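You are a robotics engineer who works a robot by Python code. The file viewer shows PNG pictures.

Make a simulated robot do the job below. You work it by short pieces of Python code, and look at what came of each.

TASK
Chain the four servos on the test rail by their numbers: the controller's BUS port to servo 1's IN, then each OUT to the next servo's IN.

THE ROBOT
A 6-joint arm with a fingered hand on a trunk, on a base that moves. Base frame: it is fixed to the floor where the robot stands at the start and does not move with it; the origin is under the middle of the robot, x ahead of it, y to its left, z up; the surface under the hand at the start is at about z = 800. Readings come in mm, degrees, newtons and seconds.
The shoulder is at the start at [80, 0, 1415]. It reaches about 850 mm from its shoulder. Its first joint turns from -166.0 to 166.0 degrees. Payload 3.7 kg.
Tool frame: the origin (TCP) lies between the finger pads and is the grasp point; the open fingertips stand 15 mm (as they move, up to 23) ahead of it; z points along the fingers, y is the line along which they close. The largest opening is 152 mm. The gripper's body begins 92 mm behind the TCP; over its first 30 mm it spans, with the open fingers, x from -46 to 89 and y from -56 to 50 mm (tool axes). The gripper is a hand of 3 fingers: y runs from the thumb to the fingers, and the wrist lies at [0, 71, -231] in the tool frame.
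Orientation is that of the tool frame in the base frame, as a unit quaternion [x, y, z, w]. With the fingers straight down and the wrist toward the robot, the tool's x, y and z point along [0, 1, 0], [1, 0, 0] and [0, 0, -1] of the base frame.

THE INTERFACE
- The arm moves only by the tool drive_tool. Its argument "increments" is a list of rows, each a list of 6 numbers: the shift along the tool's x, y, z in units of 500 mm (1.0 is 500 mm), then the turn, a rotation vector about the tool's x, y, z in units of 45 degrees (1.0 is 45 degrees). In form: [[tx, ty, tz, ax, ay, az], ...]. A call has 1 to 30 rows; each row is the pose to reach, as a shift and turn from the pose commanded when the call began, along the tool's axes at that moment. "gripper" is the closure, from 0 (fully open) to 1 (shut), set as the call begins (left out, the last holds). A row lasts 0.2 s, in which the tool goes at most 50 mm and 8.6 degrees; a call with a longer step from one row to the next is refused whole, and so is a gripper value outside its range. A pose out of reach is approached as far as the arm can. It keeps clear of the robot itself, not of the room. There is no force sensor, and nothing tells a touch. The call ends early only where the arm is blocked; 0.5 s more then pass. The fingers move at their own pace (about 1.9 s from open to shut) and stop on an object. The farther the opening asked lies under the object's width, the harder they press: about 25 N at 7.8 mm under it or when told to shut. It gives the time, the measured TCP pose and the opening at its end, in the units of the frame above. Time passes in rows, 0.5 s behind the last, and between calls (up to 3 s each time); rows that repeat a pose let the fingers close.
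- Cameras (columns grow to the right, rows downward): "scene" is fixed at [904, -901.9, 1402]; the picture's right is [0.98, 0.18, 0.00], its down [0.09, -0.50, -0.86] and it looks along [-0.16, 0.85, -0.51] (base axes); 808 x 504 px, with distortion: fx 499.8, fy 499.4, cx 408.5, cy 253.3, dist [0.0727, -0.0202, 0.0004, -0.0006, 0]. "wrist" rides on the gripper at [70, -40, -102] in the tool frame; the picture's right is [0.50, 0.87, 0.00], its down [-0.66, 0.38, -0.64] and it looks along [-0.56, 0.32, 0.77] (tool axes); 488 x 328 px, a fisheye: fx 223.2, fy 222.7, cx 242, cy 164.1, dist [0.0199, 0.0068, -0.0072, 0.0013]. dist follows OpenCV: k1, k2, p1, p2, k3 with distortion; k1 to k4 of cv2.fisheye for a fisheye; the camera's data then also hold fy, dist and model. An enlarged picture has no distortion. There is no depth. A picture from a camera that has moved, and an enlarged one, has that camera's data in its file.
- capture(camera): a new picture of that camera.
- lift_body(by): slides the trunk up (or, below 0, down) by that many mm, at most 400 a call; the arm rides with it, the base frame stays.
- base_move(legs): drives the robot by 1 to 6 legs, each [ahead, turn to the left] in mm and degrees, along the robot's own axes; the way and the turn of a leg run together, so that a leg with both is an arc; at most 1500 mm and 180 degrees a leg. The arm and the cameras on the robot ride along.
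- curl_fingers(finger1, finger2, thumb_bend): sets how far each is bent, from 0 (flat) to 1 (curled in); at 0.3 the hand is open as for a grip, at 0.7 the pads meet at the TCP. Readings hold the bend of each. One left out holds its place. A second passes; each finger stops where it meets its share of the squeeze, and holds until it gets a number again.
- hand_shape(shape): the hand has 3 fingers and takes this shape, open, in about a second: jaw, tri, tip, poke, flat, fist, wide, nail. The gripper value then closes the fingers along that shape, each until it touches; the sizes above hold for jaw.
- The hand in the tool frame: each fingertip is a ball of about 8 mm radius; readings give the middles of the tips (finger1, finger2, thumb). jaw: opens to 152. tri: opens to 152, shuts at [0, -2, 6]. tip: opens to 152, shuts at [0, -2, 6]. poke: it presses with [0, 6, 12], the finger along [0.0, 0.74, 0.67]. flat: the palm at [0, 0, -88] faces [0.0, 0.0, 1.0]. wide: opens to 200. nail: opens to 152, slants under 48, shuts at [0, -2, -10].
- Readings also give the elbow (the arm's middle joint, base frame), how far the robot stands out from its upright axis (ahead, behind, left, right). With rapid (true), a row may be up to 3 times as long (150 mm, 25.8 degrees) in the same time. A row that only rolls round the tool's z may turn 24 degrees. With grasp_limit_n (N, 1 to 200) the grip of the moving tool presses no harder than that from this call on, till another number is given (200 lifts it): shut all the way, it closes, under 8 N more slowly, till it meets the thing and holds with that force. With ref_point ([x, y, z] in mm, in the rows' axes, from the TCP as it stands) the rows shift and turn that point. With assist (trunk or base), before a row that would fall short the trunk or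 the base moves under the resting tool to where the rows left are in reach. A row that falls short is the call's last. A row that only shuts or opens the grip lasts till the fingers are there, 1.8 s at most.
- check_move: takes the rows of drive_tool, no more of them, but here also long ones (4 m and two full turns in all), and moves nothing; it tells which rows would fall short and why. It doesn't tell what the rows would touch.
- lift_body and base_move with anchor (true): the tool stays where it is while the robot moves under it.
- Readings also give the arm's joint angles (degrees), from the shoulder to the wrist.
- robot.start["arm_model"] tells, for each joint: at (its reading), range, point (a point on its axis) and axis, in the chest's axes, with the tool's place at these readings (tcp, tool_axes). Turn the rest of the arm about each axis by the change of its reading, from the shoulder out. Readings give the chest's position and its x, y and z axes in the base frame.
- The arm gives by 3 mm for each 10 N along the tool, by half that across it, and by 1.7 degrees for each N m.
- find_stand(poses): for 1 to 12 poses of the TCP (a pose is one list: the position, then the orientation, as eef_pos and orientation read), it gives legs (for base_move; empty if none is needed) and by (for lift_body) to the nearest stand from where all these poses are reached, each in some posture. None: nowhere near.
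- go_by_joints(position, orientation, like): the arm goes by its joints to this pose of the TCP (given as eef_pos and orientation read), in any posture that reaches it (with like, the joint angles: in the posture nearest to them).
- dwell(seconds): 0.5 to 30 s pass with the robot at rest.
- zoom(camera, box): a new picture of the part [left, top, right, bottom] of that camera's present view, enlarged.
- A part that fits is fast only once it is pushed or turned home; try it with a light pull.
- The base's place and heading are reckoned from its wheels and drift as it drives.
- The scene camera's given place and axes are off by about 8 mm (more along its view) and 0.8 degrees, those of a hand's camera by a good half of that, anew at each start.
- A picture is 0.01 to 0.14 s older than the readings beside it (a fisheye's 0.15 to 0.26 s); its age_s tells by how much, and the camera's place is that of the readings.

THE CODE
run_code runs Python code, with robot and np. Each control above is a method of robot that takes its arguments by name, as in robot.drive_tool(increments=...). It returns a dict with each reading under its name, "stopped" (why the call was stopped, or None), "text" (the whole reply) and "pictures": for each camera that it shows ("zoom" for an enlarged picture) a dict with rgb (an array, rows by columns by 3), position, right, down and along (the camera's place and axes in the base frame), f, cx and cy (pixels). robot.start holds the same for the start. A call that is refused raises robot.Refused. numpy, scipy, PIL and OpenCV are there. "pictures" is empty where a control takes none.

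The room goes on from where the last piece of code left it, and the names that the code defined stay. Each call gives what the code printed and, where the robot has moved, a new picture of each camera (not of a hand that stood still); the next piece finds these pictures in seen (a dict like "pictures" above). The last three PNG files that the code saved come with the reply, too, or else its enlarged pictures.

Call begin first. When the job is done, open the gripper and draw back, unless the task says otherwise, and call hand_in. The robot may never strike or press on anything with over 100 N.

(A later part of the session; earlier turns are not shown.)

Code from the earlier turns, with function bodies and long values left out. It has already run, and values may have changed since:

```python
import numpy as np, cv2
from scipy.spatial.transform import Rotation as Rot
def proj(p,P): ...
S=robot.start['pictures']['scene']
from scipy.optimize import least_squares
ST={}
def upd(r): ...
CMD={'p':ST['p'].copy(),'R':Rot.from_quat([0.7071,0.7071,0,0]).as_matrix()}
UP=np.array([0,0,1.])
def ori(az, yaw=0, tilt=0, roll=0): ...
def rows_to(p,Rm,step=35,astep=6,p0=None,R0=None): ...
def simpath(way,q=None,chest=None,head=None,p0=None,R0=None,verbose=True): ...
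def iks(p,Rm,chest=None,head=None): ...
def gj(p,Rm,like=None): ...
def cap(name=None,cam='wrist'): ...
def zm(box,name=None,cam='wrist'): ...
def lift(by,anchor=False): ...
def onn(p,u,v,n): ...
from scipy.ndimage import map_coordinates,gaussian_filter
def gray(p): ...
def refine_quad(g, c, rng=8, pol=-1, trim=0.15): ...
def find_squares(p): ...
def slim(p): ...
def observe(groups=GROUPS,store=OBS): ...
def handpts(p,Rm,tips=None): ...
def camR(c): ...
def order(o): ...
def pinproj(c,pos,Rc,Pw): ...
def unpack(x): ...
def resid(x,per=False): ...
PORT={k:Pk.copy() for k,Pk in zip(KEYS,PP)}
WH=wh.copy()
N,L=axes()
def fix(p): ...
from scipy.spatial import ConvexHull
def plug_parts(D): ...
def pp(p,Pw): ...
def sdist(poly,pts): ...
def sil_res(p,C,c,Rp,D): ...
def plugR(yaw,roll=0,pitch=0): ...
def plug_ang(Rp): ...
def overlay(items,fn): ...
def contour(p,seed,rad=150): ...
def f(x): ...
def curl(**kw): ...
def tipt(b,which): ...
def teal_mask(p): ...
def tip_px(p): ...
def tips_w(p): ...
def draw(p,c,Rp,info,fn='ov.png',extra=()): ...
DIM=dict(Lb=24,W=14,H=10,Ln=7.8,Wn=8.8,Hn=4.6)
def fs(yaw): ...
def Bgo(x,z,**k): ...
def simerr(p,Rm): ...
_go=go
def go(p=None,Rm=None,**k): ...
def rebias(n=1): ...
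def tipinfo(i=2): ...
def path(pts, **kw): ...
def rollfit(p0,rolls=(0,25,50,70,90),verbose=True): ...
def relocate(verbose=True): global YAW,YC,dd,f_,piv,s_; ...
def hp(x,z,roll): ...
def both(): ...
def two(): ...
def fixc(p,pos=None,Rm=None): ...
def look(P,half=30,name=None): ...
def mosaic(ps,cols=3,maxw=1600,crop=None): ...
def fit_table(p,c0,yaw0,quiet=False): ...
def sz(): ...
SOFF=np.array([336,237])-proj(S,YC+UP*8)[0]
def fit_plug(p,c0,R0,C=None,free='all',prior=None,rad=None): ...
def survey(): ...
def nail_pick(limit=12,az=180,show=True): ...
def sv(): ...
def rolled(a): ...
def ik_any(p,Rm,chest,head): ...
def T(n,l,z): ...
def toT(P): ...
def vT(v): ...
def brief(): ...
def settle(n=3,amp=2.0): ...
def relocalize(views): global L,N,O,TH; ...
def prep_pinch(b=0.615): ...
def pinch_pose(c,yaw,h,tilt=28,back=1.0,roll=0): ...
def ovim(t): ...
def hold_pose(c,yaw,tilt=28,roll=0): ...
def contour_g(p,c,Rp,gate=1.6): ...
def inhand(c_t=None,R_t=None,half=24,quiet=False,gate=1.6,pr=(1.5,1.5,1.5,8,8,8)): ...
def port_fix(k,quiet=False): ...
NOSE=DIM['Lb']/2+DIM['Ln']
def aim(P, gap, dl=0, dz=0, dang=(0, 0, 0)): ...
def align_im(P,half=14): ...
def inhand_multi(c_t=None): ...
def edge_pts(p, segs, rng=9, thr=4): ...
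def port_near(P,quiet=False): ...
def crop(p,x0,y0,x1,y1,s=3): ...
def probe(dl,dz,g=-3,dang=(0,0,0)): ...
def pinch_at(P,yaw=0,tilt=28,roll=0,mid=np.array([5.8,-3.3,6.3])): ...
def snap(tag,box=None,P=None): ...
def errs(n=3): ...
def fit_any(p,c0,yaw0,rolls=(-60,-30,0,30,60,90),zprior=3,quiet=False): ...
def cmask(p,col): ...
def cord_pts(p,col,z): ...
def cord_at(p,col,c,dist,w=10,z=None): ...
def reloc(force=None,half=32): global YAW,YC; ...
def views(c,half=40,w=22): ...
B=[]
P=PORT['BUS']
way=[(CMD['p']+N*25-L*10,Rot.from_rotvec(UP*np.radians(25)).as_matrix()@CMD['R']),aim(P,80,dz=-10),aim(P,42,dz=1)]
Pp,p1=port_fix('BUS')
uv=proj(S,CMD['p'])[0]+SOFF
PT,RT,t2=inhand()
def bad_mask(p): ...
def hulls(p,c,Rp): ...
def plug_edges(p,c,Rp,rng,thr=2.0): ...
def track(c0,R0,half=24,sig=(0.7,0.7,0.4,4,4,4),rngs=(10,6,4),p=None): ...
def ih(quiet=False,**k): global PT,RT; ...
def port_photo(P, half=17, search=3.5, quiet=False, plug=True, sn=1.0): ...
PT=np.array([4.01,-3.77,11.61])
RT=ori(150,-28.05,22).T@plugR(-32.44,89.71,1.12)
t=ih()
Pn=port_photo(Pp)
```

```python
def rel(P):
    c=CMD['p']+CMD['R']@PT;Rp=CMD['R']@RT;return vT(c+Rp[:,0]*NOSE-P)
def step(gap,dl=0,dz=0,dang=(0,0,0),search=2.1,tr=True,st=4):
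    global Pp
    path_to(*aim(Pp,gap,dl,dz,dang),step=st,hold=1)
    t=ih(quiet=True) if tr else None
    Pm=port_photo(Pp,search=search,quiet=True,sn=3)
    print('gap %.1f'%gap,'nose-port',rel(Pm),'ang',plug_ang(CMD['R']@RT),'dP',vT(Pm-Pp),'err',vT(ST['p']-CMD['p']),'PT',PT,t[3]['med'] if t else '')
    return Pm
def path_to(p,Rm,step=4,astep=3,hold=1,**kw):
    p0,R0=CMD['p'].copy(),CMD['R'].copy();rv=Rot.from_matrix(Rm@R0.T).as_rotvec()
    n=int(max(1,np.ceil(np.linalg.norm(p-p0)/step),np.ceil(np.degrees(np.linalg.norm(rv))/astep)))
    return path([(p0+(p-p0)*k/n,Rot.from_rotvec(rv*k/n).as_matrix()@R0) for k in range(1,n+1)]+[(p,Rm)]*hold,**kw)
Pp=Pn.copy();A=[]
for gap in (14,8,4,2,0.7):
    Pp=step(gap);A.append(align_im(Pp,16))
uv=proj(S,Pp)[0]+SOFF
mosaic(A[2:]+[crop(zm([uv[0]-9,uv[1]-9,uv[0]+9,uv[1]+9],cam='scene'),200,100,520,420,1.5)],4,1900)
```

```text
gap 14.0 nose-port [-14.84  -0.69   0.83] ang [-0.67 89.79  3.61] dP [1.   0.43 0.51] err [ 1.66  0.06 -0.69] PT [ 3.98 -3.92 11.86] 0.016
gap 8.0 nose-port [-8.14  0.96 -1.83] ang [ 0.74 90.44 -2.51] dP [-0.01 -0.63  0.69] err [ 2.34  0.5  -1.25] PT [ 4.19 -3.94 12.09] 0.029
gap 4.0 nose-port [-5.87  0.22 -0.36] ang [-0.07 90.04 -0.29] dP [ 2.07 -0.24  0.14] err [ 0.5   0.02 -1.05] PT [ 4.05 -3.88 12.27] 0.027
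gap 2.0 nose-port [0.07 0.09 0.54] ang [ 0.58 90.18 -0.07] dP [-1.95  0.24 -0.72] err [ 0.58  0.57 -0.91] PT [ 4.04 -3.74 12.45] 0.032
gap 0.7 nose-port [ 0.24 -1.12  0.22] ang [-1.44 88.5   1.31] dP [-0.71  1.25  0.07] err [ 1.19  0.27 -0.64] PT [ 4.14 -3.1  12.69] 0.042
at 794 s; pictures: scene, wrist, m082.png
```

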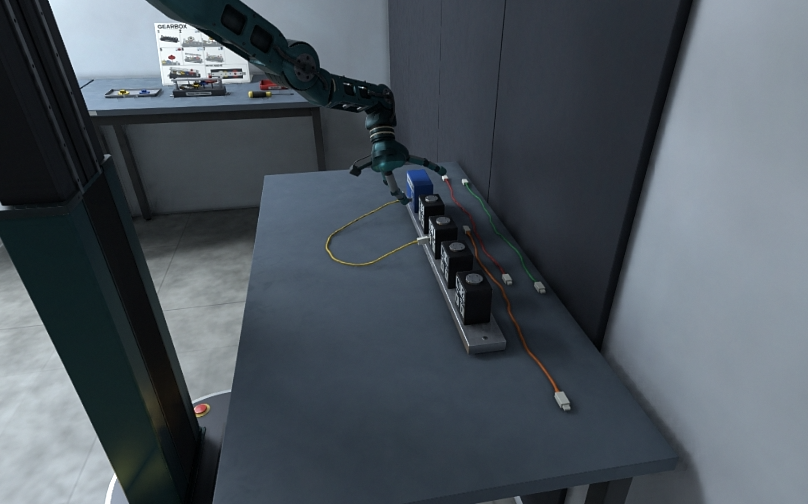

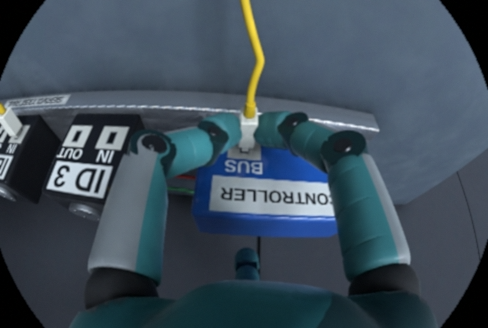

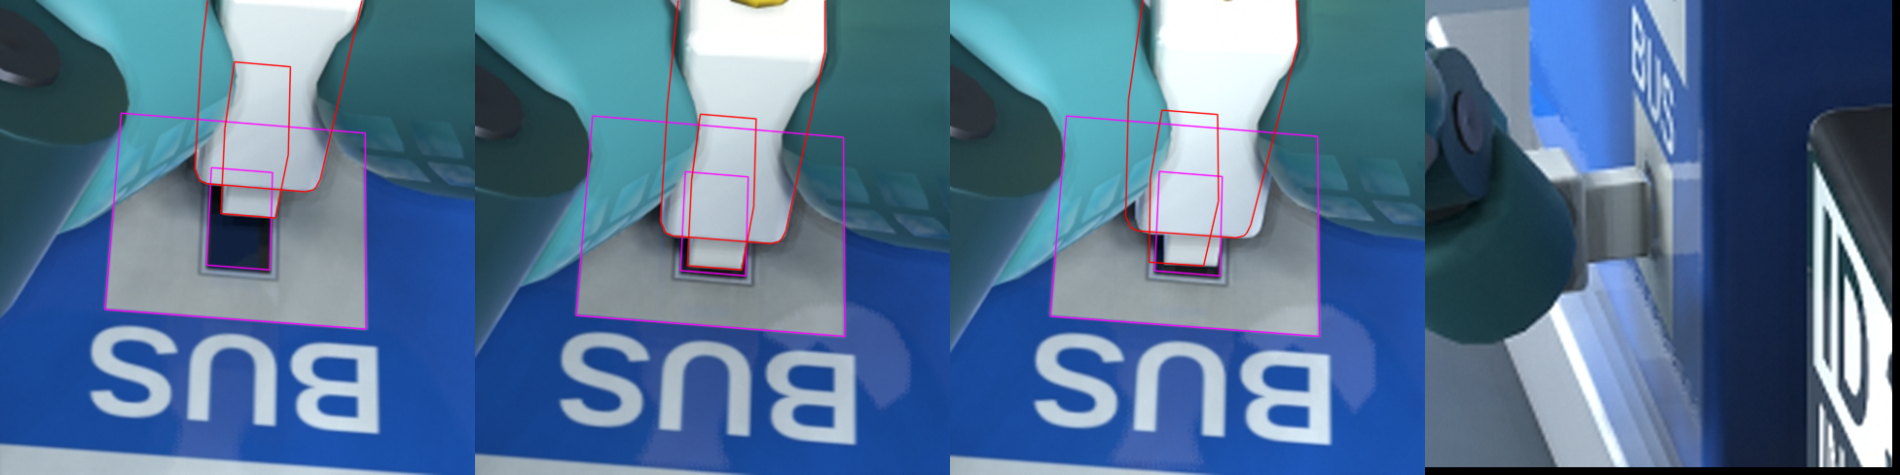

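```python
_pe=plug_edges
def plug_edges(p,c,Rp,rng,thr=2.0):
    E=_pe(p,c,Rp,rng,thr)
    if REAR[0]: E=[e for e in E if e[0][0]<4]
    return E
REAR=[True]
PT=np.array([4.1,-3.9,12.1]);RT=CMD['R'].T@plugR(0.3,90,0)
t=ih(sig=(0.5,0.5,0.3,1.5,1.5,1.5))
p=look(Pp,10)
mosaic([ovim(t),cv2.resize(p['rgb'],None,fx=2,fy=2,interpolation=cv2.INTER_CUBIC)],2,1900)
```

```text
in hand [ 4.22 -3.61 12.05] ang [-1.7  89.46 -0.12] med 0.029 19 dx [-0.31 -0.05 -0.02 -0.55 -0.08 -2.  ]
at 794 s; pictures: m083.png
```

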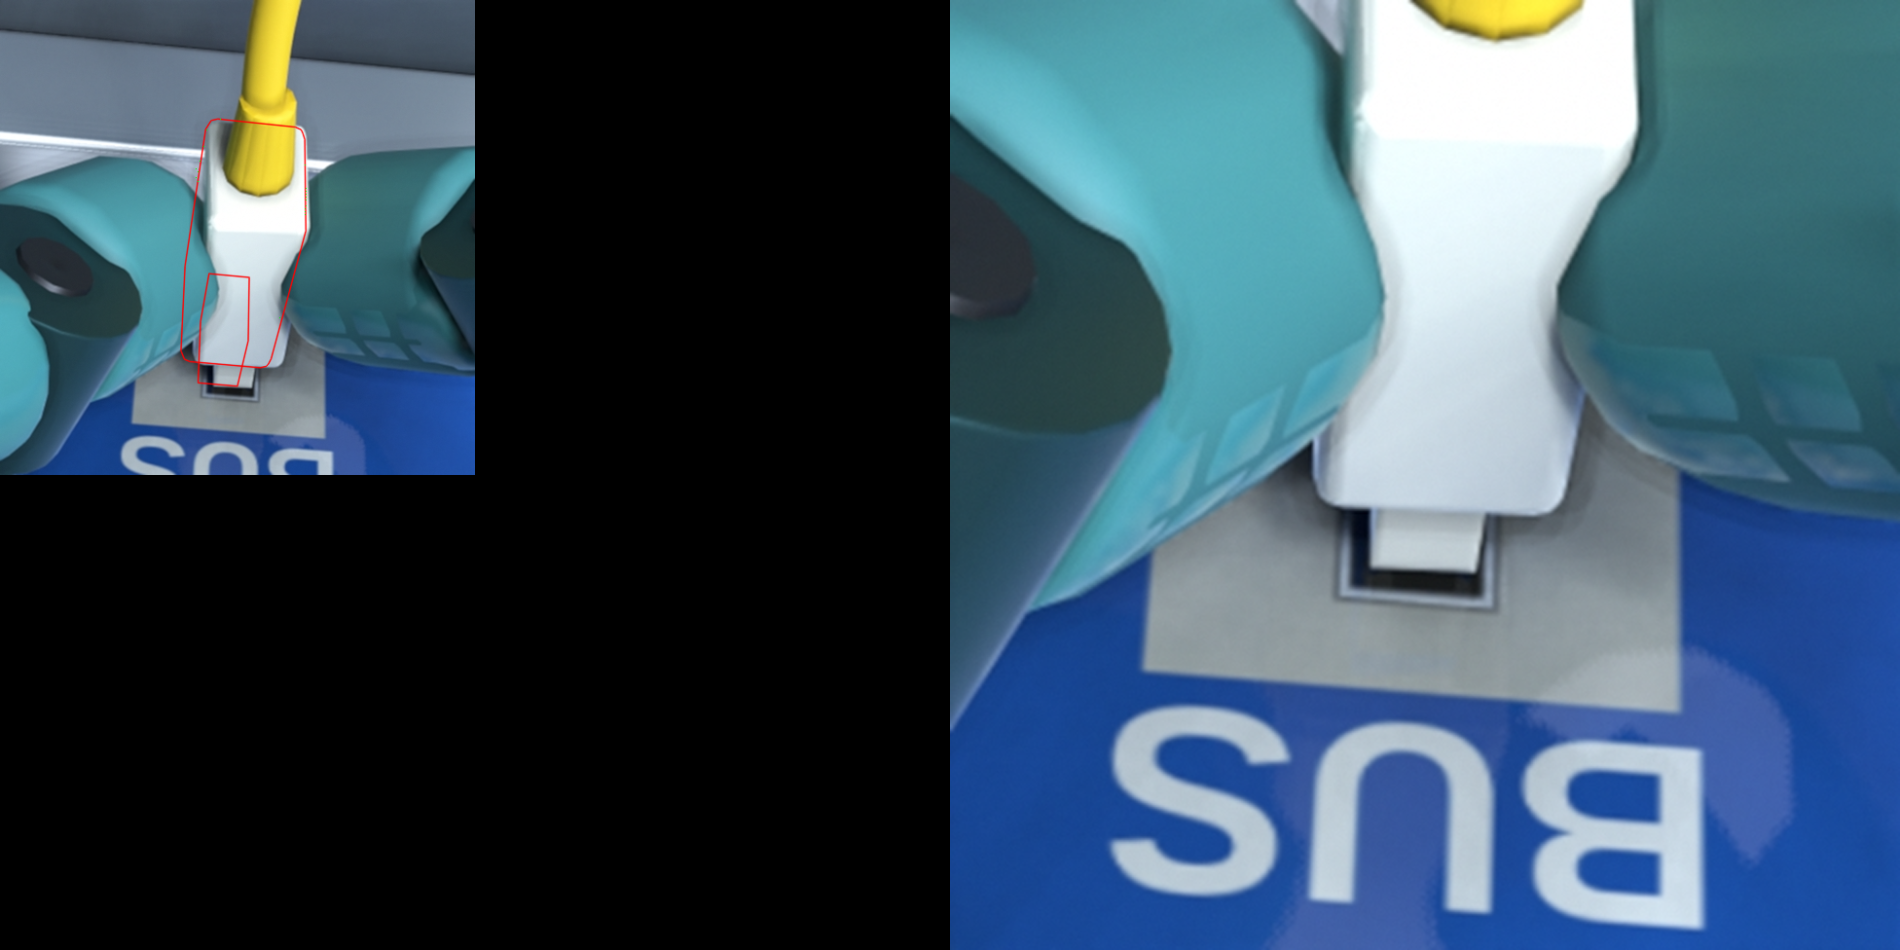

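```python
REAR=[False]
def ih_multi(yaws=(-3,0,3),pitches=(0,),rolls=(0,),quiet=False,half=24):
    global PT,RT
    c0=CMD['p']+CMD['R']@PT;R0=CMD['R']@RT;p=look(c0,half);res=[]
    f=R0[:,0];s=np.cross(UP,f);s/=np.linalg.norm(s)
    for y in yaws:
        for pt in pitches:
            for ro in rolls:
                Rr=Rot.from_rotvec(np.radians(UP*y-s*pt+f*ro)).as_matrix()@R0
                _,c,Rp,info=track(c0,Rr,p=p,rngs=(8,5,3),sig=(0.7,0.7,0.3,4,4,4))
                E=plug_edges(p,c,Rp,3);r=np.array([abs((pp(p,(c+Rp@e[0])[None])[0]-e[1])@e[2]) for e in E]);res.append((np.exp(-(r/0.8)**2).sum(),c,Rp,info))
    res.sort(key=lambda r:-r[0]);sc,c,Rp,info=res[0]
    PT=(c-CMD['p'])@CMD['R'];RT=CMD['R'].T@Rp
    if not quiet:print('in hand',PT,'ang',plug_ang(Rp),'score %.0f'%sc,info['med'],info['n'])
    return p,c,Rp,info
PT=np.array([4.1,-3.9,12.1]);RT=CMD['R'].T@plugR(0.3,90,0)
t=ih_multi(yaws=(-2,0,2,4,6))
Pm=port_photo(Pp,search=2.1,sn=0.3);print(rel(Pm),toT(Pm),toT(Pn))
mosaic([ovim(t),align_im(Pm,14)],2,1900)
```

```text
in hand [ 4.3  -3.14 11.99] ang [ 1.71 86.92  0.01] score 53 0.04 76
port offset [-0.02 -0.    0.01] corr 0.83 44 med px 0.16
[-0.13  0.    0.36] [724.74 -11.13 846.93] [724.35 -12.18 846.23]
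at 794 s; pictures: m084.png
```

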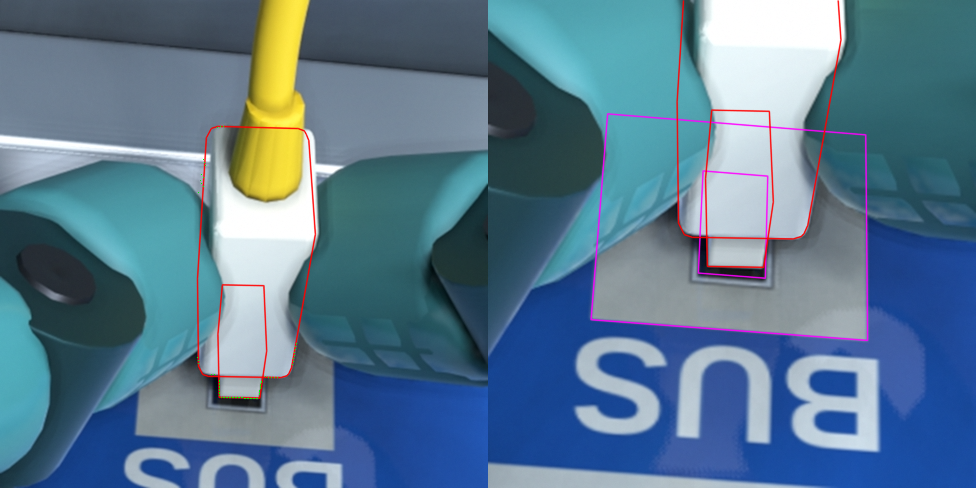

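```python
Pp=Pm.copy()
path_to(*aim(Pp,2.0),hold=1);path_to(*aim(Pp,0.8),hold=1)
t=ih_multi(yaws=(-2,0,2));Pp=port_photo(Pp,search=1.4,sn=0.2);print(rel(Pp))
SB=[uv[0]-9,uv[1]-9,uv[0]+9,uv[1]+9]
def shot():
    A.append(crop(zm(SB,cam='scene'),200,100,520,420,1.5));B.append(look(Pp-N*6,16)['rgb'][4:484,4:484])
A=[];B=[];e0=vT(ST['p']-CMD['p']);print('e0',e0)
for g_ in (0,-1.5,-3,-4.5):
    path_to(*aim(Pp,g_),step=1,hold=2);print(g_,vT(ST['p']-CMD['p']),ST['r']['fingertips'][0],ST['r']['fingertips'][2]);shot()
mosaic(A+B,4,1900)
```

```text
in hand [ 4.62 -3.   12.18] ang [ 2.22 90.34  1.77] score 35 0.018 43
port offset [ 0.68 -0.97 -0.15] corr 0.88 46 med px 0.16
[-1.65  2.01  0.52]
e0 [ 0.55  1.23 -1.42]
0 [ 0.87  0.23 -0.28] [12.4, 6.8, 7.0] [-0.2, -11.6, 6.6]
-1.5 [ 0.88  1.35 -0.88] [9.7, 5.6, 7.1] [0.2, -14.5, 5.5]
-3 [-2.12 -0.85 -0.88] [11.3, 6.0, 7.1] [-0.5, -11.7, 5.8]
-4.5 [-1.57  0.28  1.12] [11.3, 6.0, 7.1] [-0.5, -11.7, 5.8]
at 800 s; pictures: scene, wrist, m085.png
```

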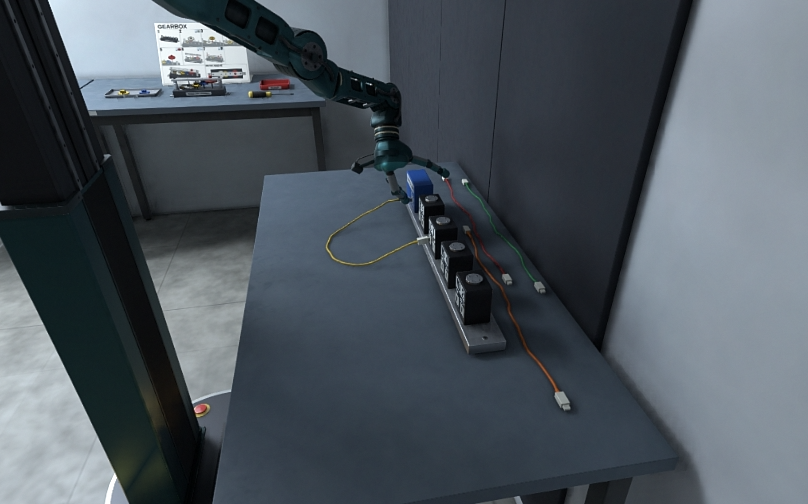

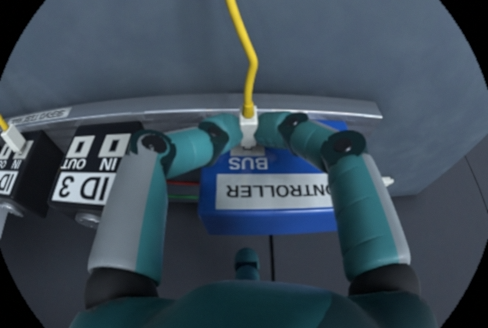

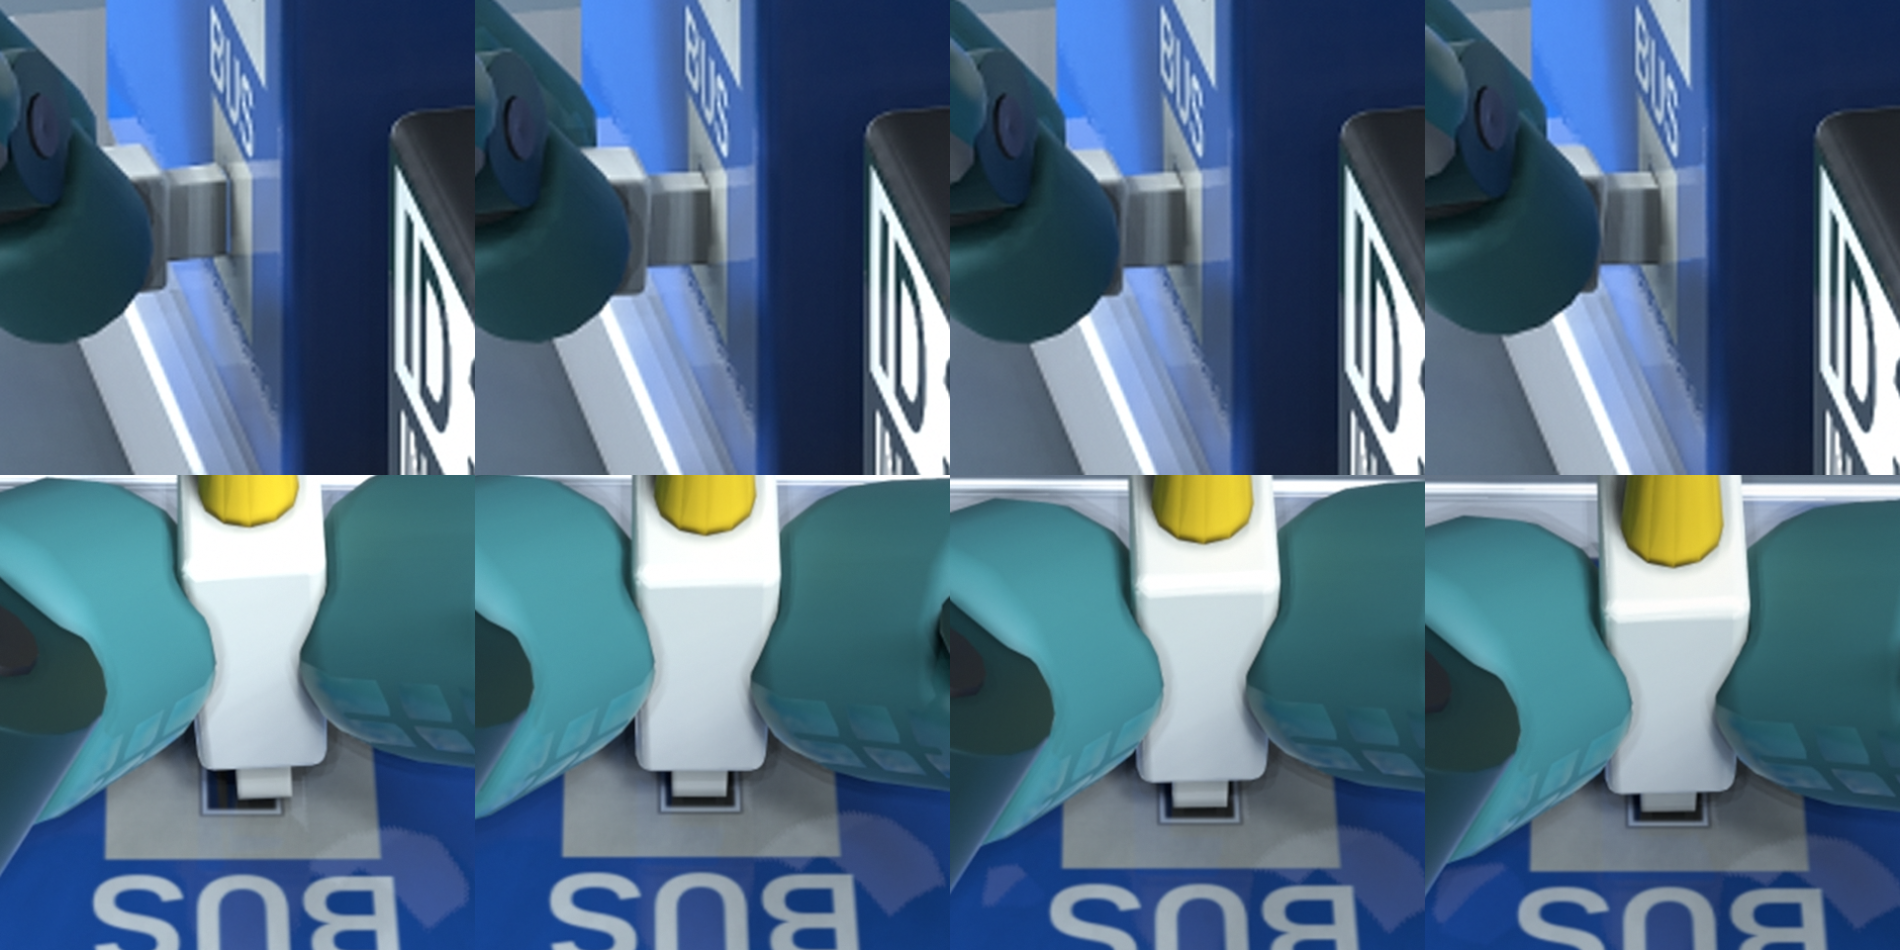

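```python
def wig(p,Rm,amp=0.7,n=8,ramp=4,hold=2,**kw):
    p0=CMD['p'].copy()
    pts=[(p0+(p-p0)*min(1,(k+1)/ramp)+amp*(L*np.sin(k*np.pi/2)+UP*np.cos(k*np.pi/2)),Rm) for k in range(n)]+[(p,Rm)]*hold
    return path(pts,**kw)
def rep(tag): print(tag,vT(ST['p']-CMD['p']),ST['r']['fingertips'][0],ST['r']['fingertips'][2]);shot()
A=[];B=[]
for g_,dz in ((-1,0.5),(-2.5,0.7),(-4,0.5),(-5.5,0)):
    wig(*aim(Pp,g_,dz=dz));rep(g_)
mosaic(A+B,4,1900)
```

```text
-1 [ 0.99 -1.29 -0.48] [12.7, 6.7, 5.8] [0.4, -11.4, 3.0]
-2.5 [ 0.06 -0.11 -0.98] [10.7, 7.3, 8.5] [0.6, -11.6, 8.1]
-4 [-0.49 -0.7  -0.18] [10.7, 7.3, 8.5] [0.6, -11.6, 8.1]
-5.5 [-1.63 -1.16  0.02] [10.7, 7.3, 8.5] [0.6, -11.6, 8.1]
at 809 s; pictures: scene, wrist, m086.png
```

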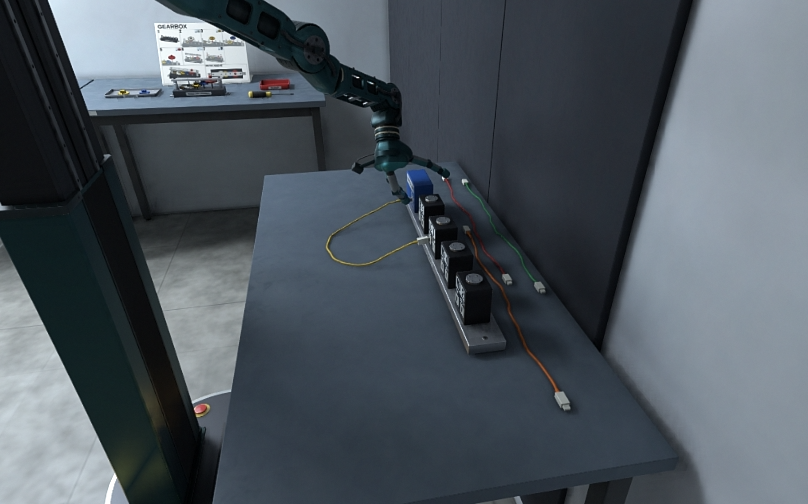

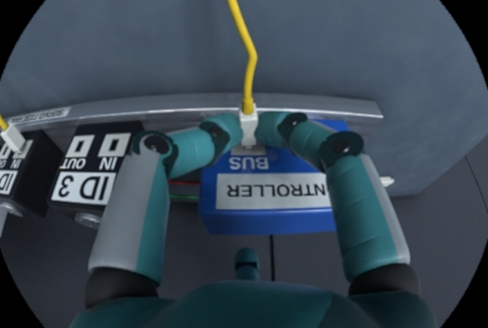

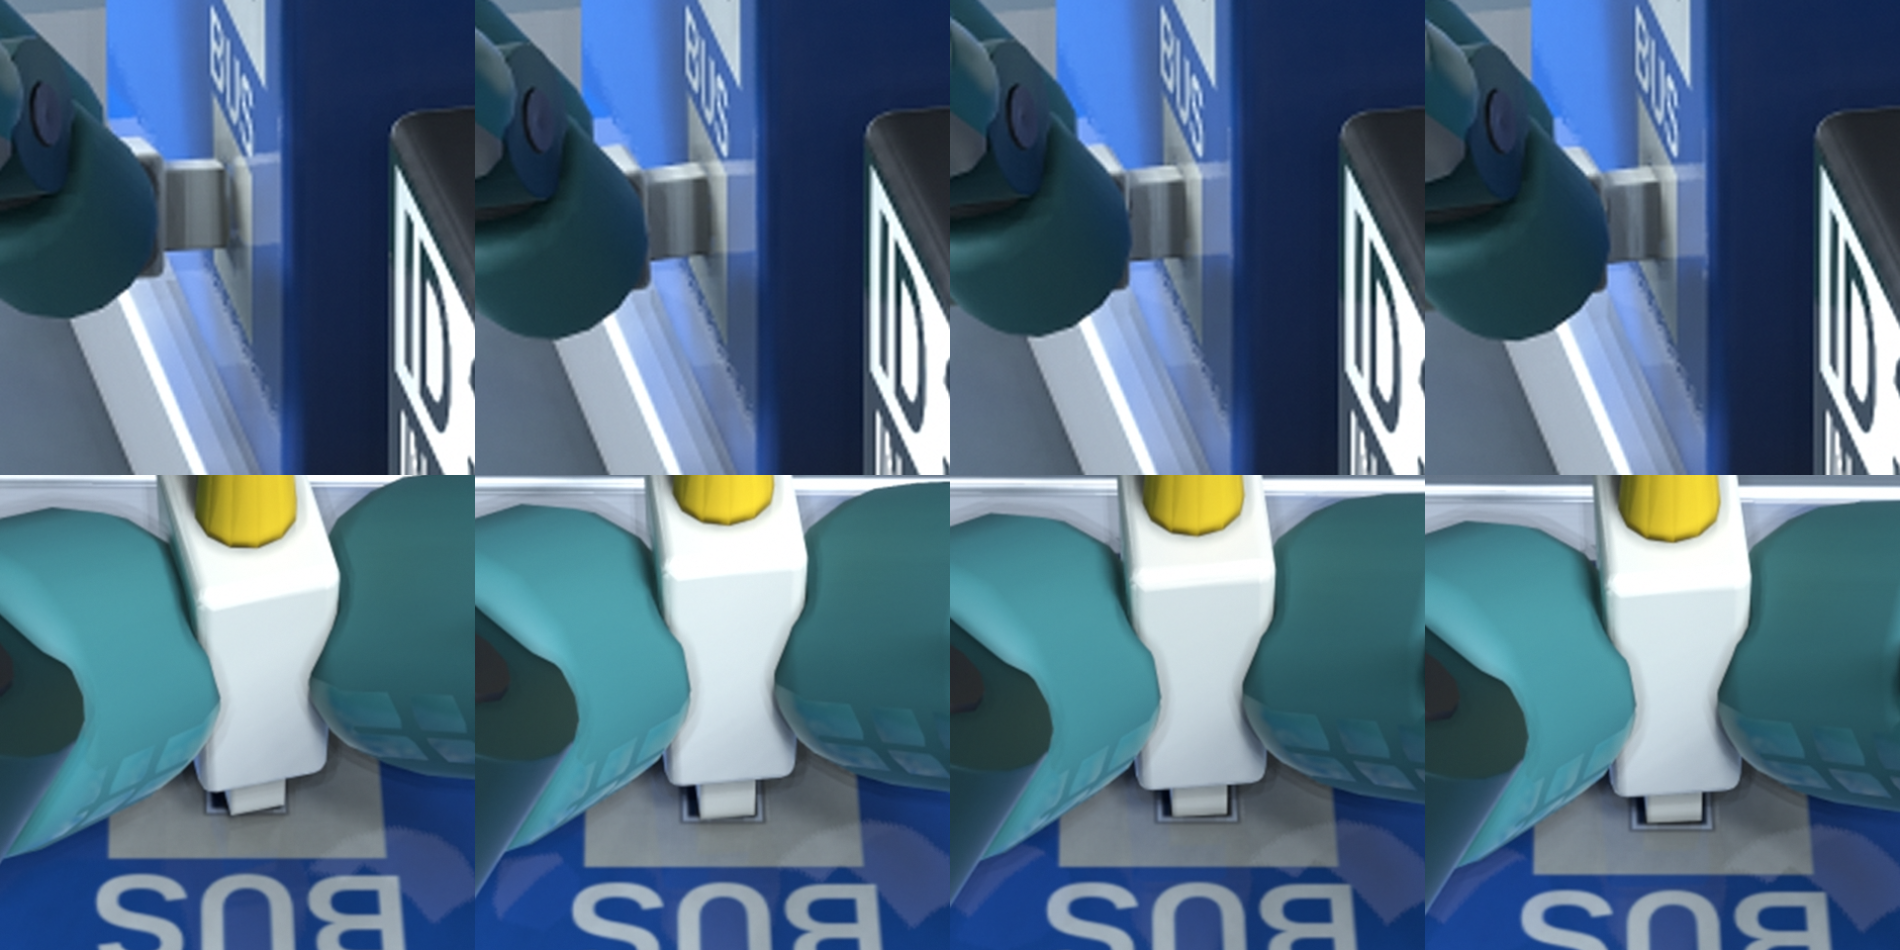

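```python
path_to(*aim(Pp,4),step=2,hold=1)
go(CMD['p']-N*22+UP*10,step=8,hold=2)
t=ih_multi(yaws=(-4,0,4),rolls=(-8,0,8))
go(CMD['p']+UP*42,step=12,hold=2)
w=fixc(cap());pc=look(T(724.5,10,885),75)
mosaic([ovim(t),pc],2,1900)
```

```text
tcp(T) [679.97 -12.15 871.2 ] err [-0.99 -0.21  1.12] 0.30 deg q [ -36.8   36.5    0.    48.1  -25.3 -106.9  -21.2] open 6.6
in hand [ 4.89 -3.98 12.48] ang [-5.1  97.29  3.13] score 59 0.041 101
Traceback (most recent call last):
  File "code144", line 4, in <module>
    go(CMD['p']+UP*42,step=12,hold=2)
    ~~^^^^^^^^^^^^^^^^^^^^^^^^^^^^^^^
  File "code27", line 12, in go
    if w>1: raise RuntimeError('not reachable in sim %.1f %s'%(w,q))
            ^^^^^^^^^^^^^^^^^^^^^^^^^^^^^^^^^^^^^^^^^^^^^^^^^^^^^^^^
RuntimeError: not reachable in sim 3.3 [ -36.87   35.37    0.     58.77  -27.02 -115.    -25.95]
at 811 s; pictures: scene, wrist, 1440_zoom.png
```

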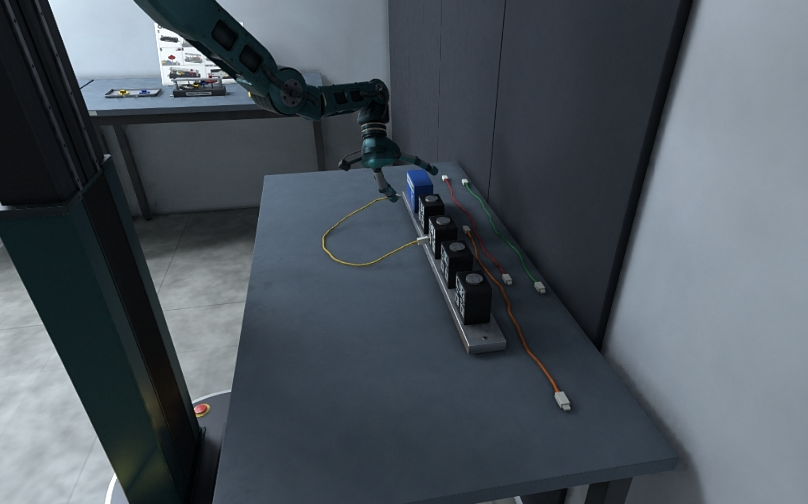

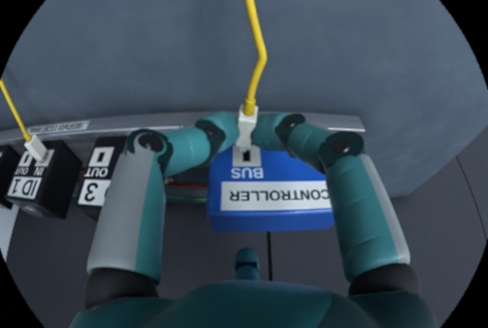

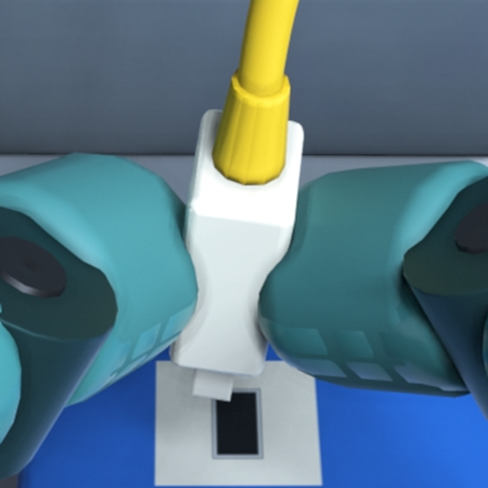

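```python
pc=look(T(724.5,-25,885),30);pd=look(T(724.5,10,880),70)
def grid(p,zs,ls,n=724.5):
    im=np.ascontiguousarray(p['rgb'].copy())
    for z in zs:
        for l in ls:
            u=pp(p,T(n,l,z)[None])[0];cv2.circle(im,(int(round(u[0])),int(round(u[1]))),2,(255,0,0),-1)
    return im
Pm=port_photo(PORT['BUS'],search=2.5)
mosaic([grid(pc,(880,885,890,895),(-40,-35,-30,-25,-20)),grid(pd,(880,890,900),(-40,-30,-20,50,60,70))],2,1900)
```

```text
port offset [ 2.24  0.58 -0.68] corr 0.89 72 med px 0.07
at 811 s; pictures: m087.png
```

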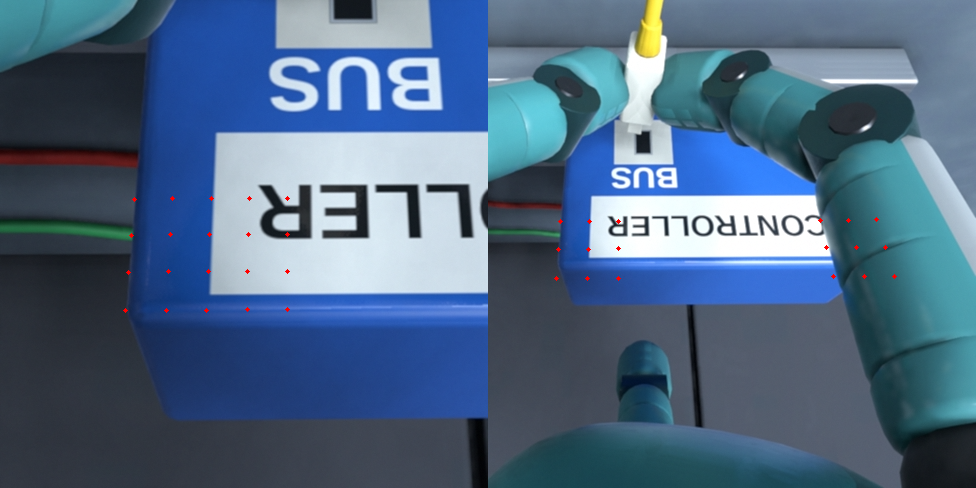

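```python
lift(50)
V=T(724.5,-40,896)
def plug_pose(c,yaw,roll=90,pitch=0):
    Rm=plugR(yaw,roll,pitch)@RT.T;return c-Rm@PT,Rm
dg,_=fs(45);cD=V+dg*8+UP*7
way=[plug_pose(cD-dg*30+UP*8,45),plug_pose(cD+UP*6,45),plug_pose(cD-UP*5,45)]
simpath(way)
for w_ in way[:2]: go(*w_,step=10,astep=5,hold=2)
t=ih_multi(yaws=(-3,0,3),rolls=(-5,0,5))
uv=proj(S,cD)[0]+SOFF;SB=[uv[0]-12,uv[1]-9,uv[0]+12,uv[1]+9]
pv=look(cD,40);im=np.ascontiguousarray(pv['rgb'].copy());q=pp(pv,np.array([V+L*30,V,V+N*30]));cv2.polylines(im,[q.astype(np.int32)],False,(255,0,255),1)
mosaic([ovim(t),im,zm(SB,cam='scene')],3,1900)
```

```text
tcp(T) [679.44 -11.84 920.4 ] err [0. 0. 0.] 0.00 deg q [ -36.9   36.4    0.    48.1  -25.2 -106.8  -21.1] open 6.6
chest [ 252.1 -166.7 1465.3]
  sim [708.8  -51.77 924.46] q [-31.46  25.56   0.    66.82 -40.2  -85.56 -74.26] worst 0.0 jump 8
  sim [730.02 -30.56 922.46] q [-32.31  32.2    0.    54.78 -40.65 -82.   -70.08] worst 0.0 jump 12
  sim [730.02 -30.56 911.46] q [-32.31  32.81   0.    51.23 -40.96 -79.77 -68.13] worst 0.0 jump 4
tcp(T) [708.9 -52.8 923.9] err [ 0.09 -1.03 -0.56] 0.37 deg q [-31.2  25.6   0.   67.  -40.1 -85.5 -74.7] open 6.9
tcp(T) [729.91 -30.51 922.8 ] err [-0.11  0.05  0.34] 0.10 deg q [-32.1  32.3   0.   54.9 -40.5 -82.  -70.4] open 6.9
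in hand [ 5.01 -3.9  12.14] ang [46.11 91.28  0.26] score 76 0.044 121
at 817 s; pictures: scene, wrist, m088.png
```

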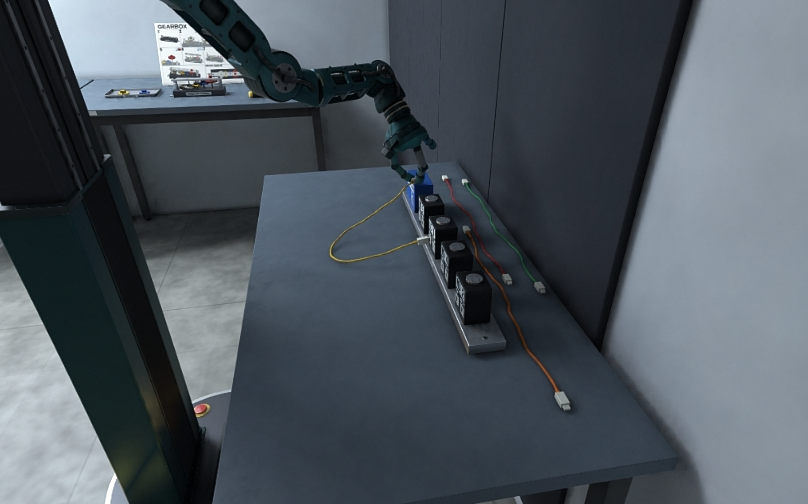

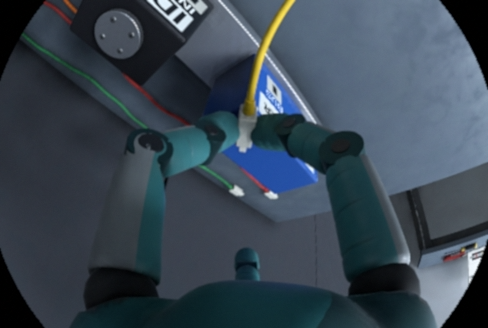

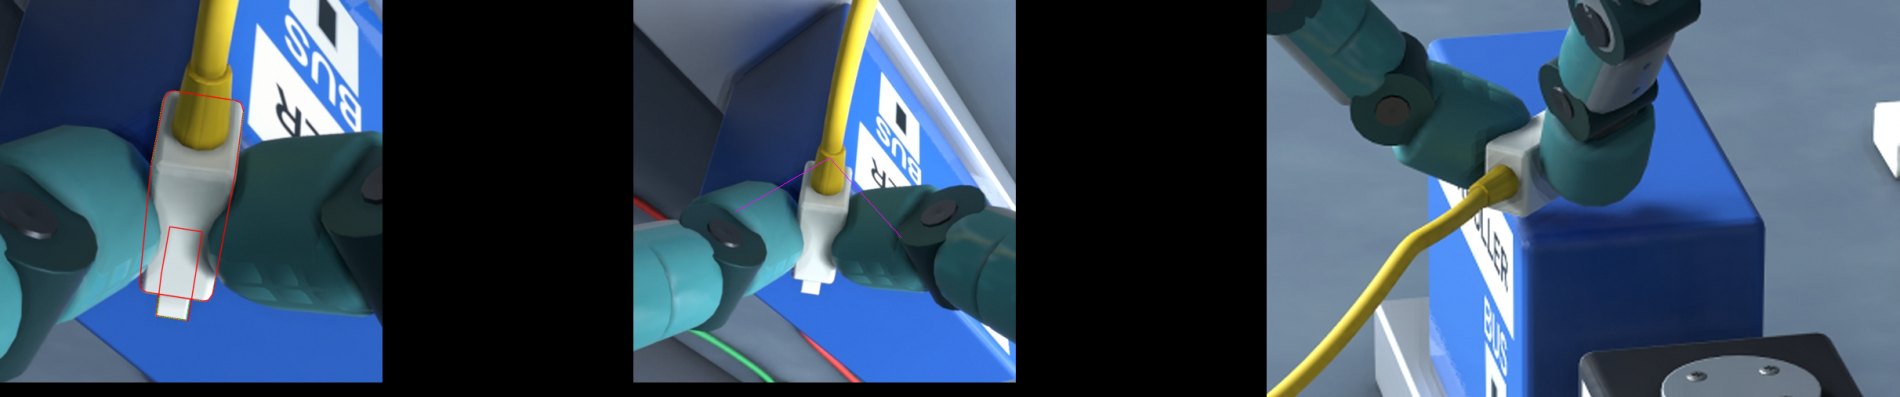

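```python
A=[];B=[]
def shot2():
    A.append(crop(zm(SB,cam='scene'),180,60,560,440,1.25));B.append(look(CMD['p']+CMD['R']@PT,20)['rgb'][6:481,6:481])
def rep2(tag): print(tag,vT(ST['p']-CMD['p']),ST['r']['fingertips'][0],ST['r']['fingertips'][2]);shot2()
pD,RD=plug_pose(cD,45)
path_to(pD,RD,step=2,hold=2);rep2('touch')
path_to(pD-UP*1.0,RD,step=2,hold=1,grasp_limit_n=12);curl(finger1=0.675,thumb_bend=0.675);rep2('loose')
for d in (3,5):
    path_to(pD-UP*d,RD,step=1,hold=3);rep2(d)
mosaic(A+B,4,1900)
```

```text
touch [ 1.   -0.36 -0.69] [8.6, 4.5, 5.7] [-0.1, -14.2, 7.0]
tips [[11.6, 7.6, 6.7], [-96.9, 55.8, -11.7], [0.3, -12.8, 6.0]] [0.67, 0.06, 0.67]
loose [ 0.29 -0.52 -0.49] [11.6, 7.6, 6.7] [0.3, -12.8, 6.0]
3 [ 0.69 -0.88  1.31] [11.0, 7.6, 5.8] [0.0, -14.4, 4.8]
5 [-0.15 -1.1   0.01] [11.5, 6.1, 5.4] [-0.3, -15.3, 5.3]
at 823 s; pictures: scene, wrist, m089.png
```

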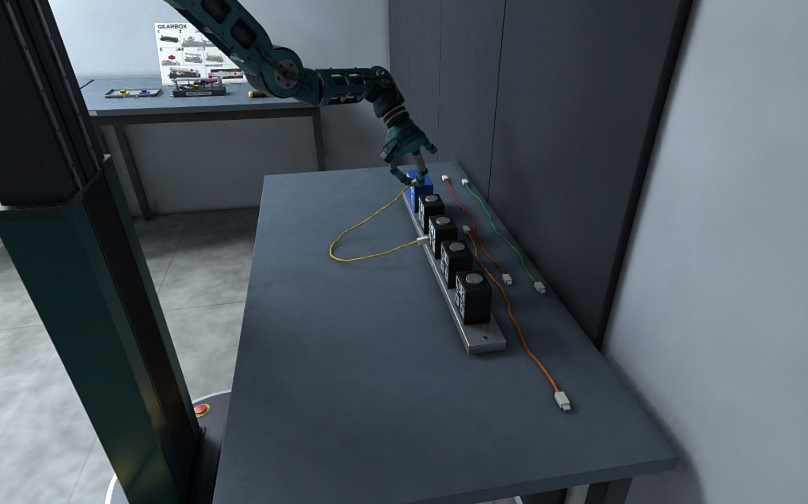

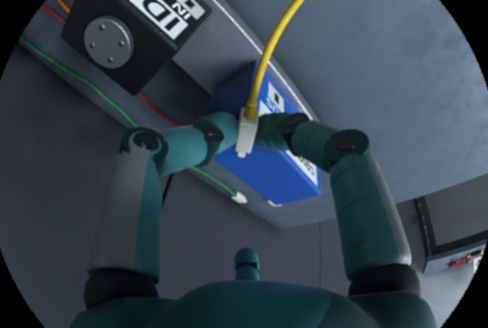

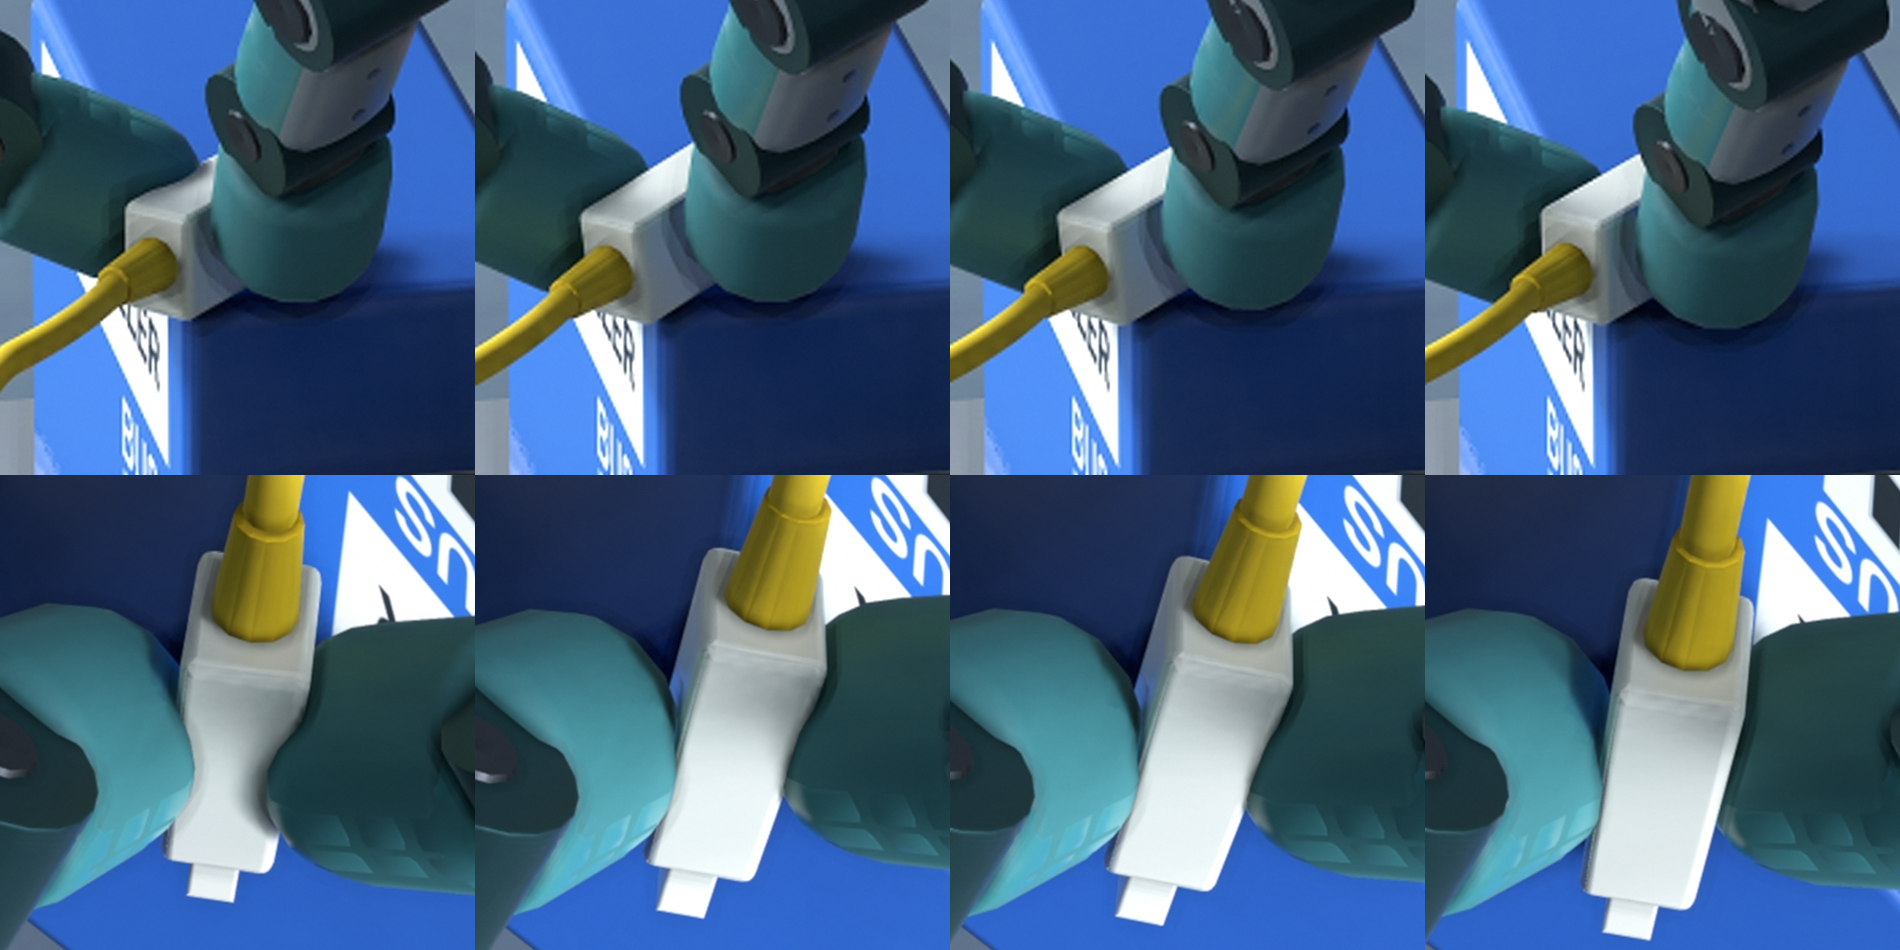

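```python
A=[];B=[]
PT=PT+CMD['R'].T@UP*4.3
t=ih_multi(yaws=(-5,0,5),pitches=(-4,0,4))
path_to(CMD['p'],CMD['R'],hold=1,grasp_limit_n=60);curl(finger1=0.69,thumb_bend=0.685);curl(finger1=0.712,thumb_bend=0.695);rep2('tight')
go(CMD['p']+UP*12,step=4,hold=3,quiet=True);rep2('up')
t2=ih_multi(yaws=(-5,0,5),pitches=(-4,0,4))
upd(robot.dwell(seconds=3));t2=ih()
mosaic(A+[ovim(t),ovim(t2)],4,1900)
```

```text
in hand [ 4.52 -3.79  7.98] ang [41.62 87.51  2.59] score 99 0.017 117
tips [[11.1, 5.9, 6.9], [-96.9, 55.8, -11.7], [-0.3, -14.0, 4.4]] [0.68, 0.06, 0.65]
tips [[7.6, 4.6, 6.4], [-96.9, 55.8, -11.7], [-0.8, -13.1, 3.0]] [0.69, 0.06, 0.65]
tight [-1.84 -0.22 -0.59] [7.6, 4.6, 6.4] [-0.8, -13.1, 3.0]
up [-0.58 -0.28  0.61] [6.9, 3.6, 6.2] [-0.8, -13.1, 3.0]
in hand [ 4.23 -3.43  7.68] ang [36.38 83.59  9.58] score 17 0.06 33
in hand [ 4.04 -3.59  7.44] ang [33.19 78.37 15.31] med 0.104 54 dx [ 0.2  -0.23 -0.16  1.9  -7.43 -4.31]
at 831 s; pictures: scene, wrist, m090.png
```

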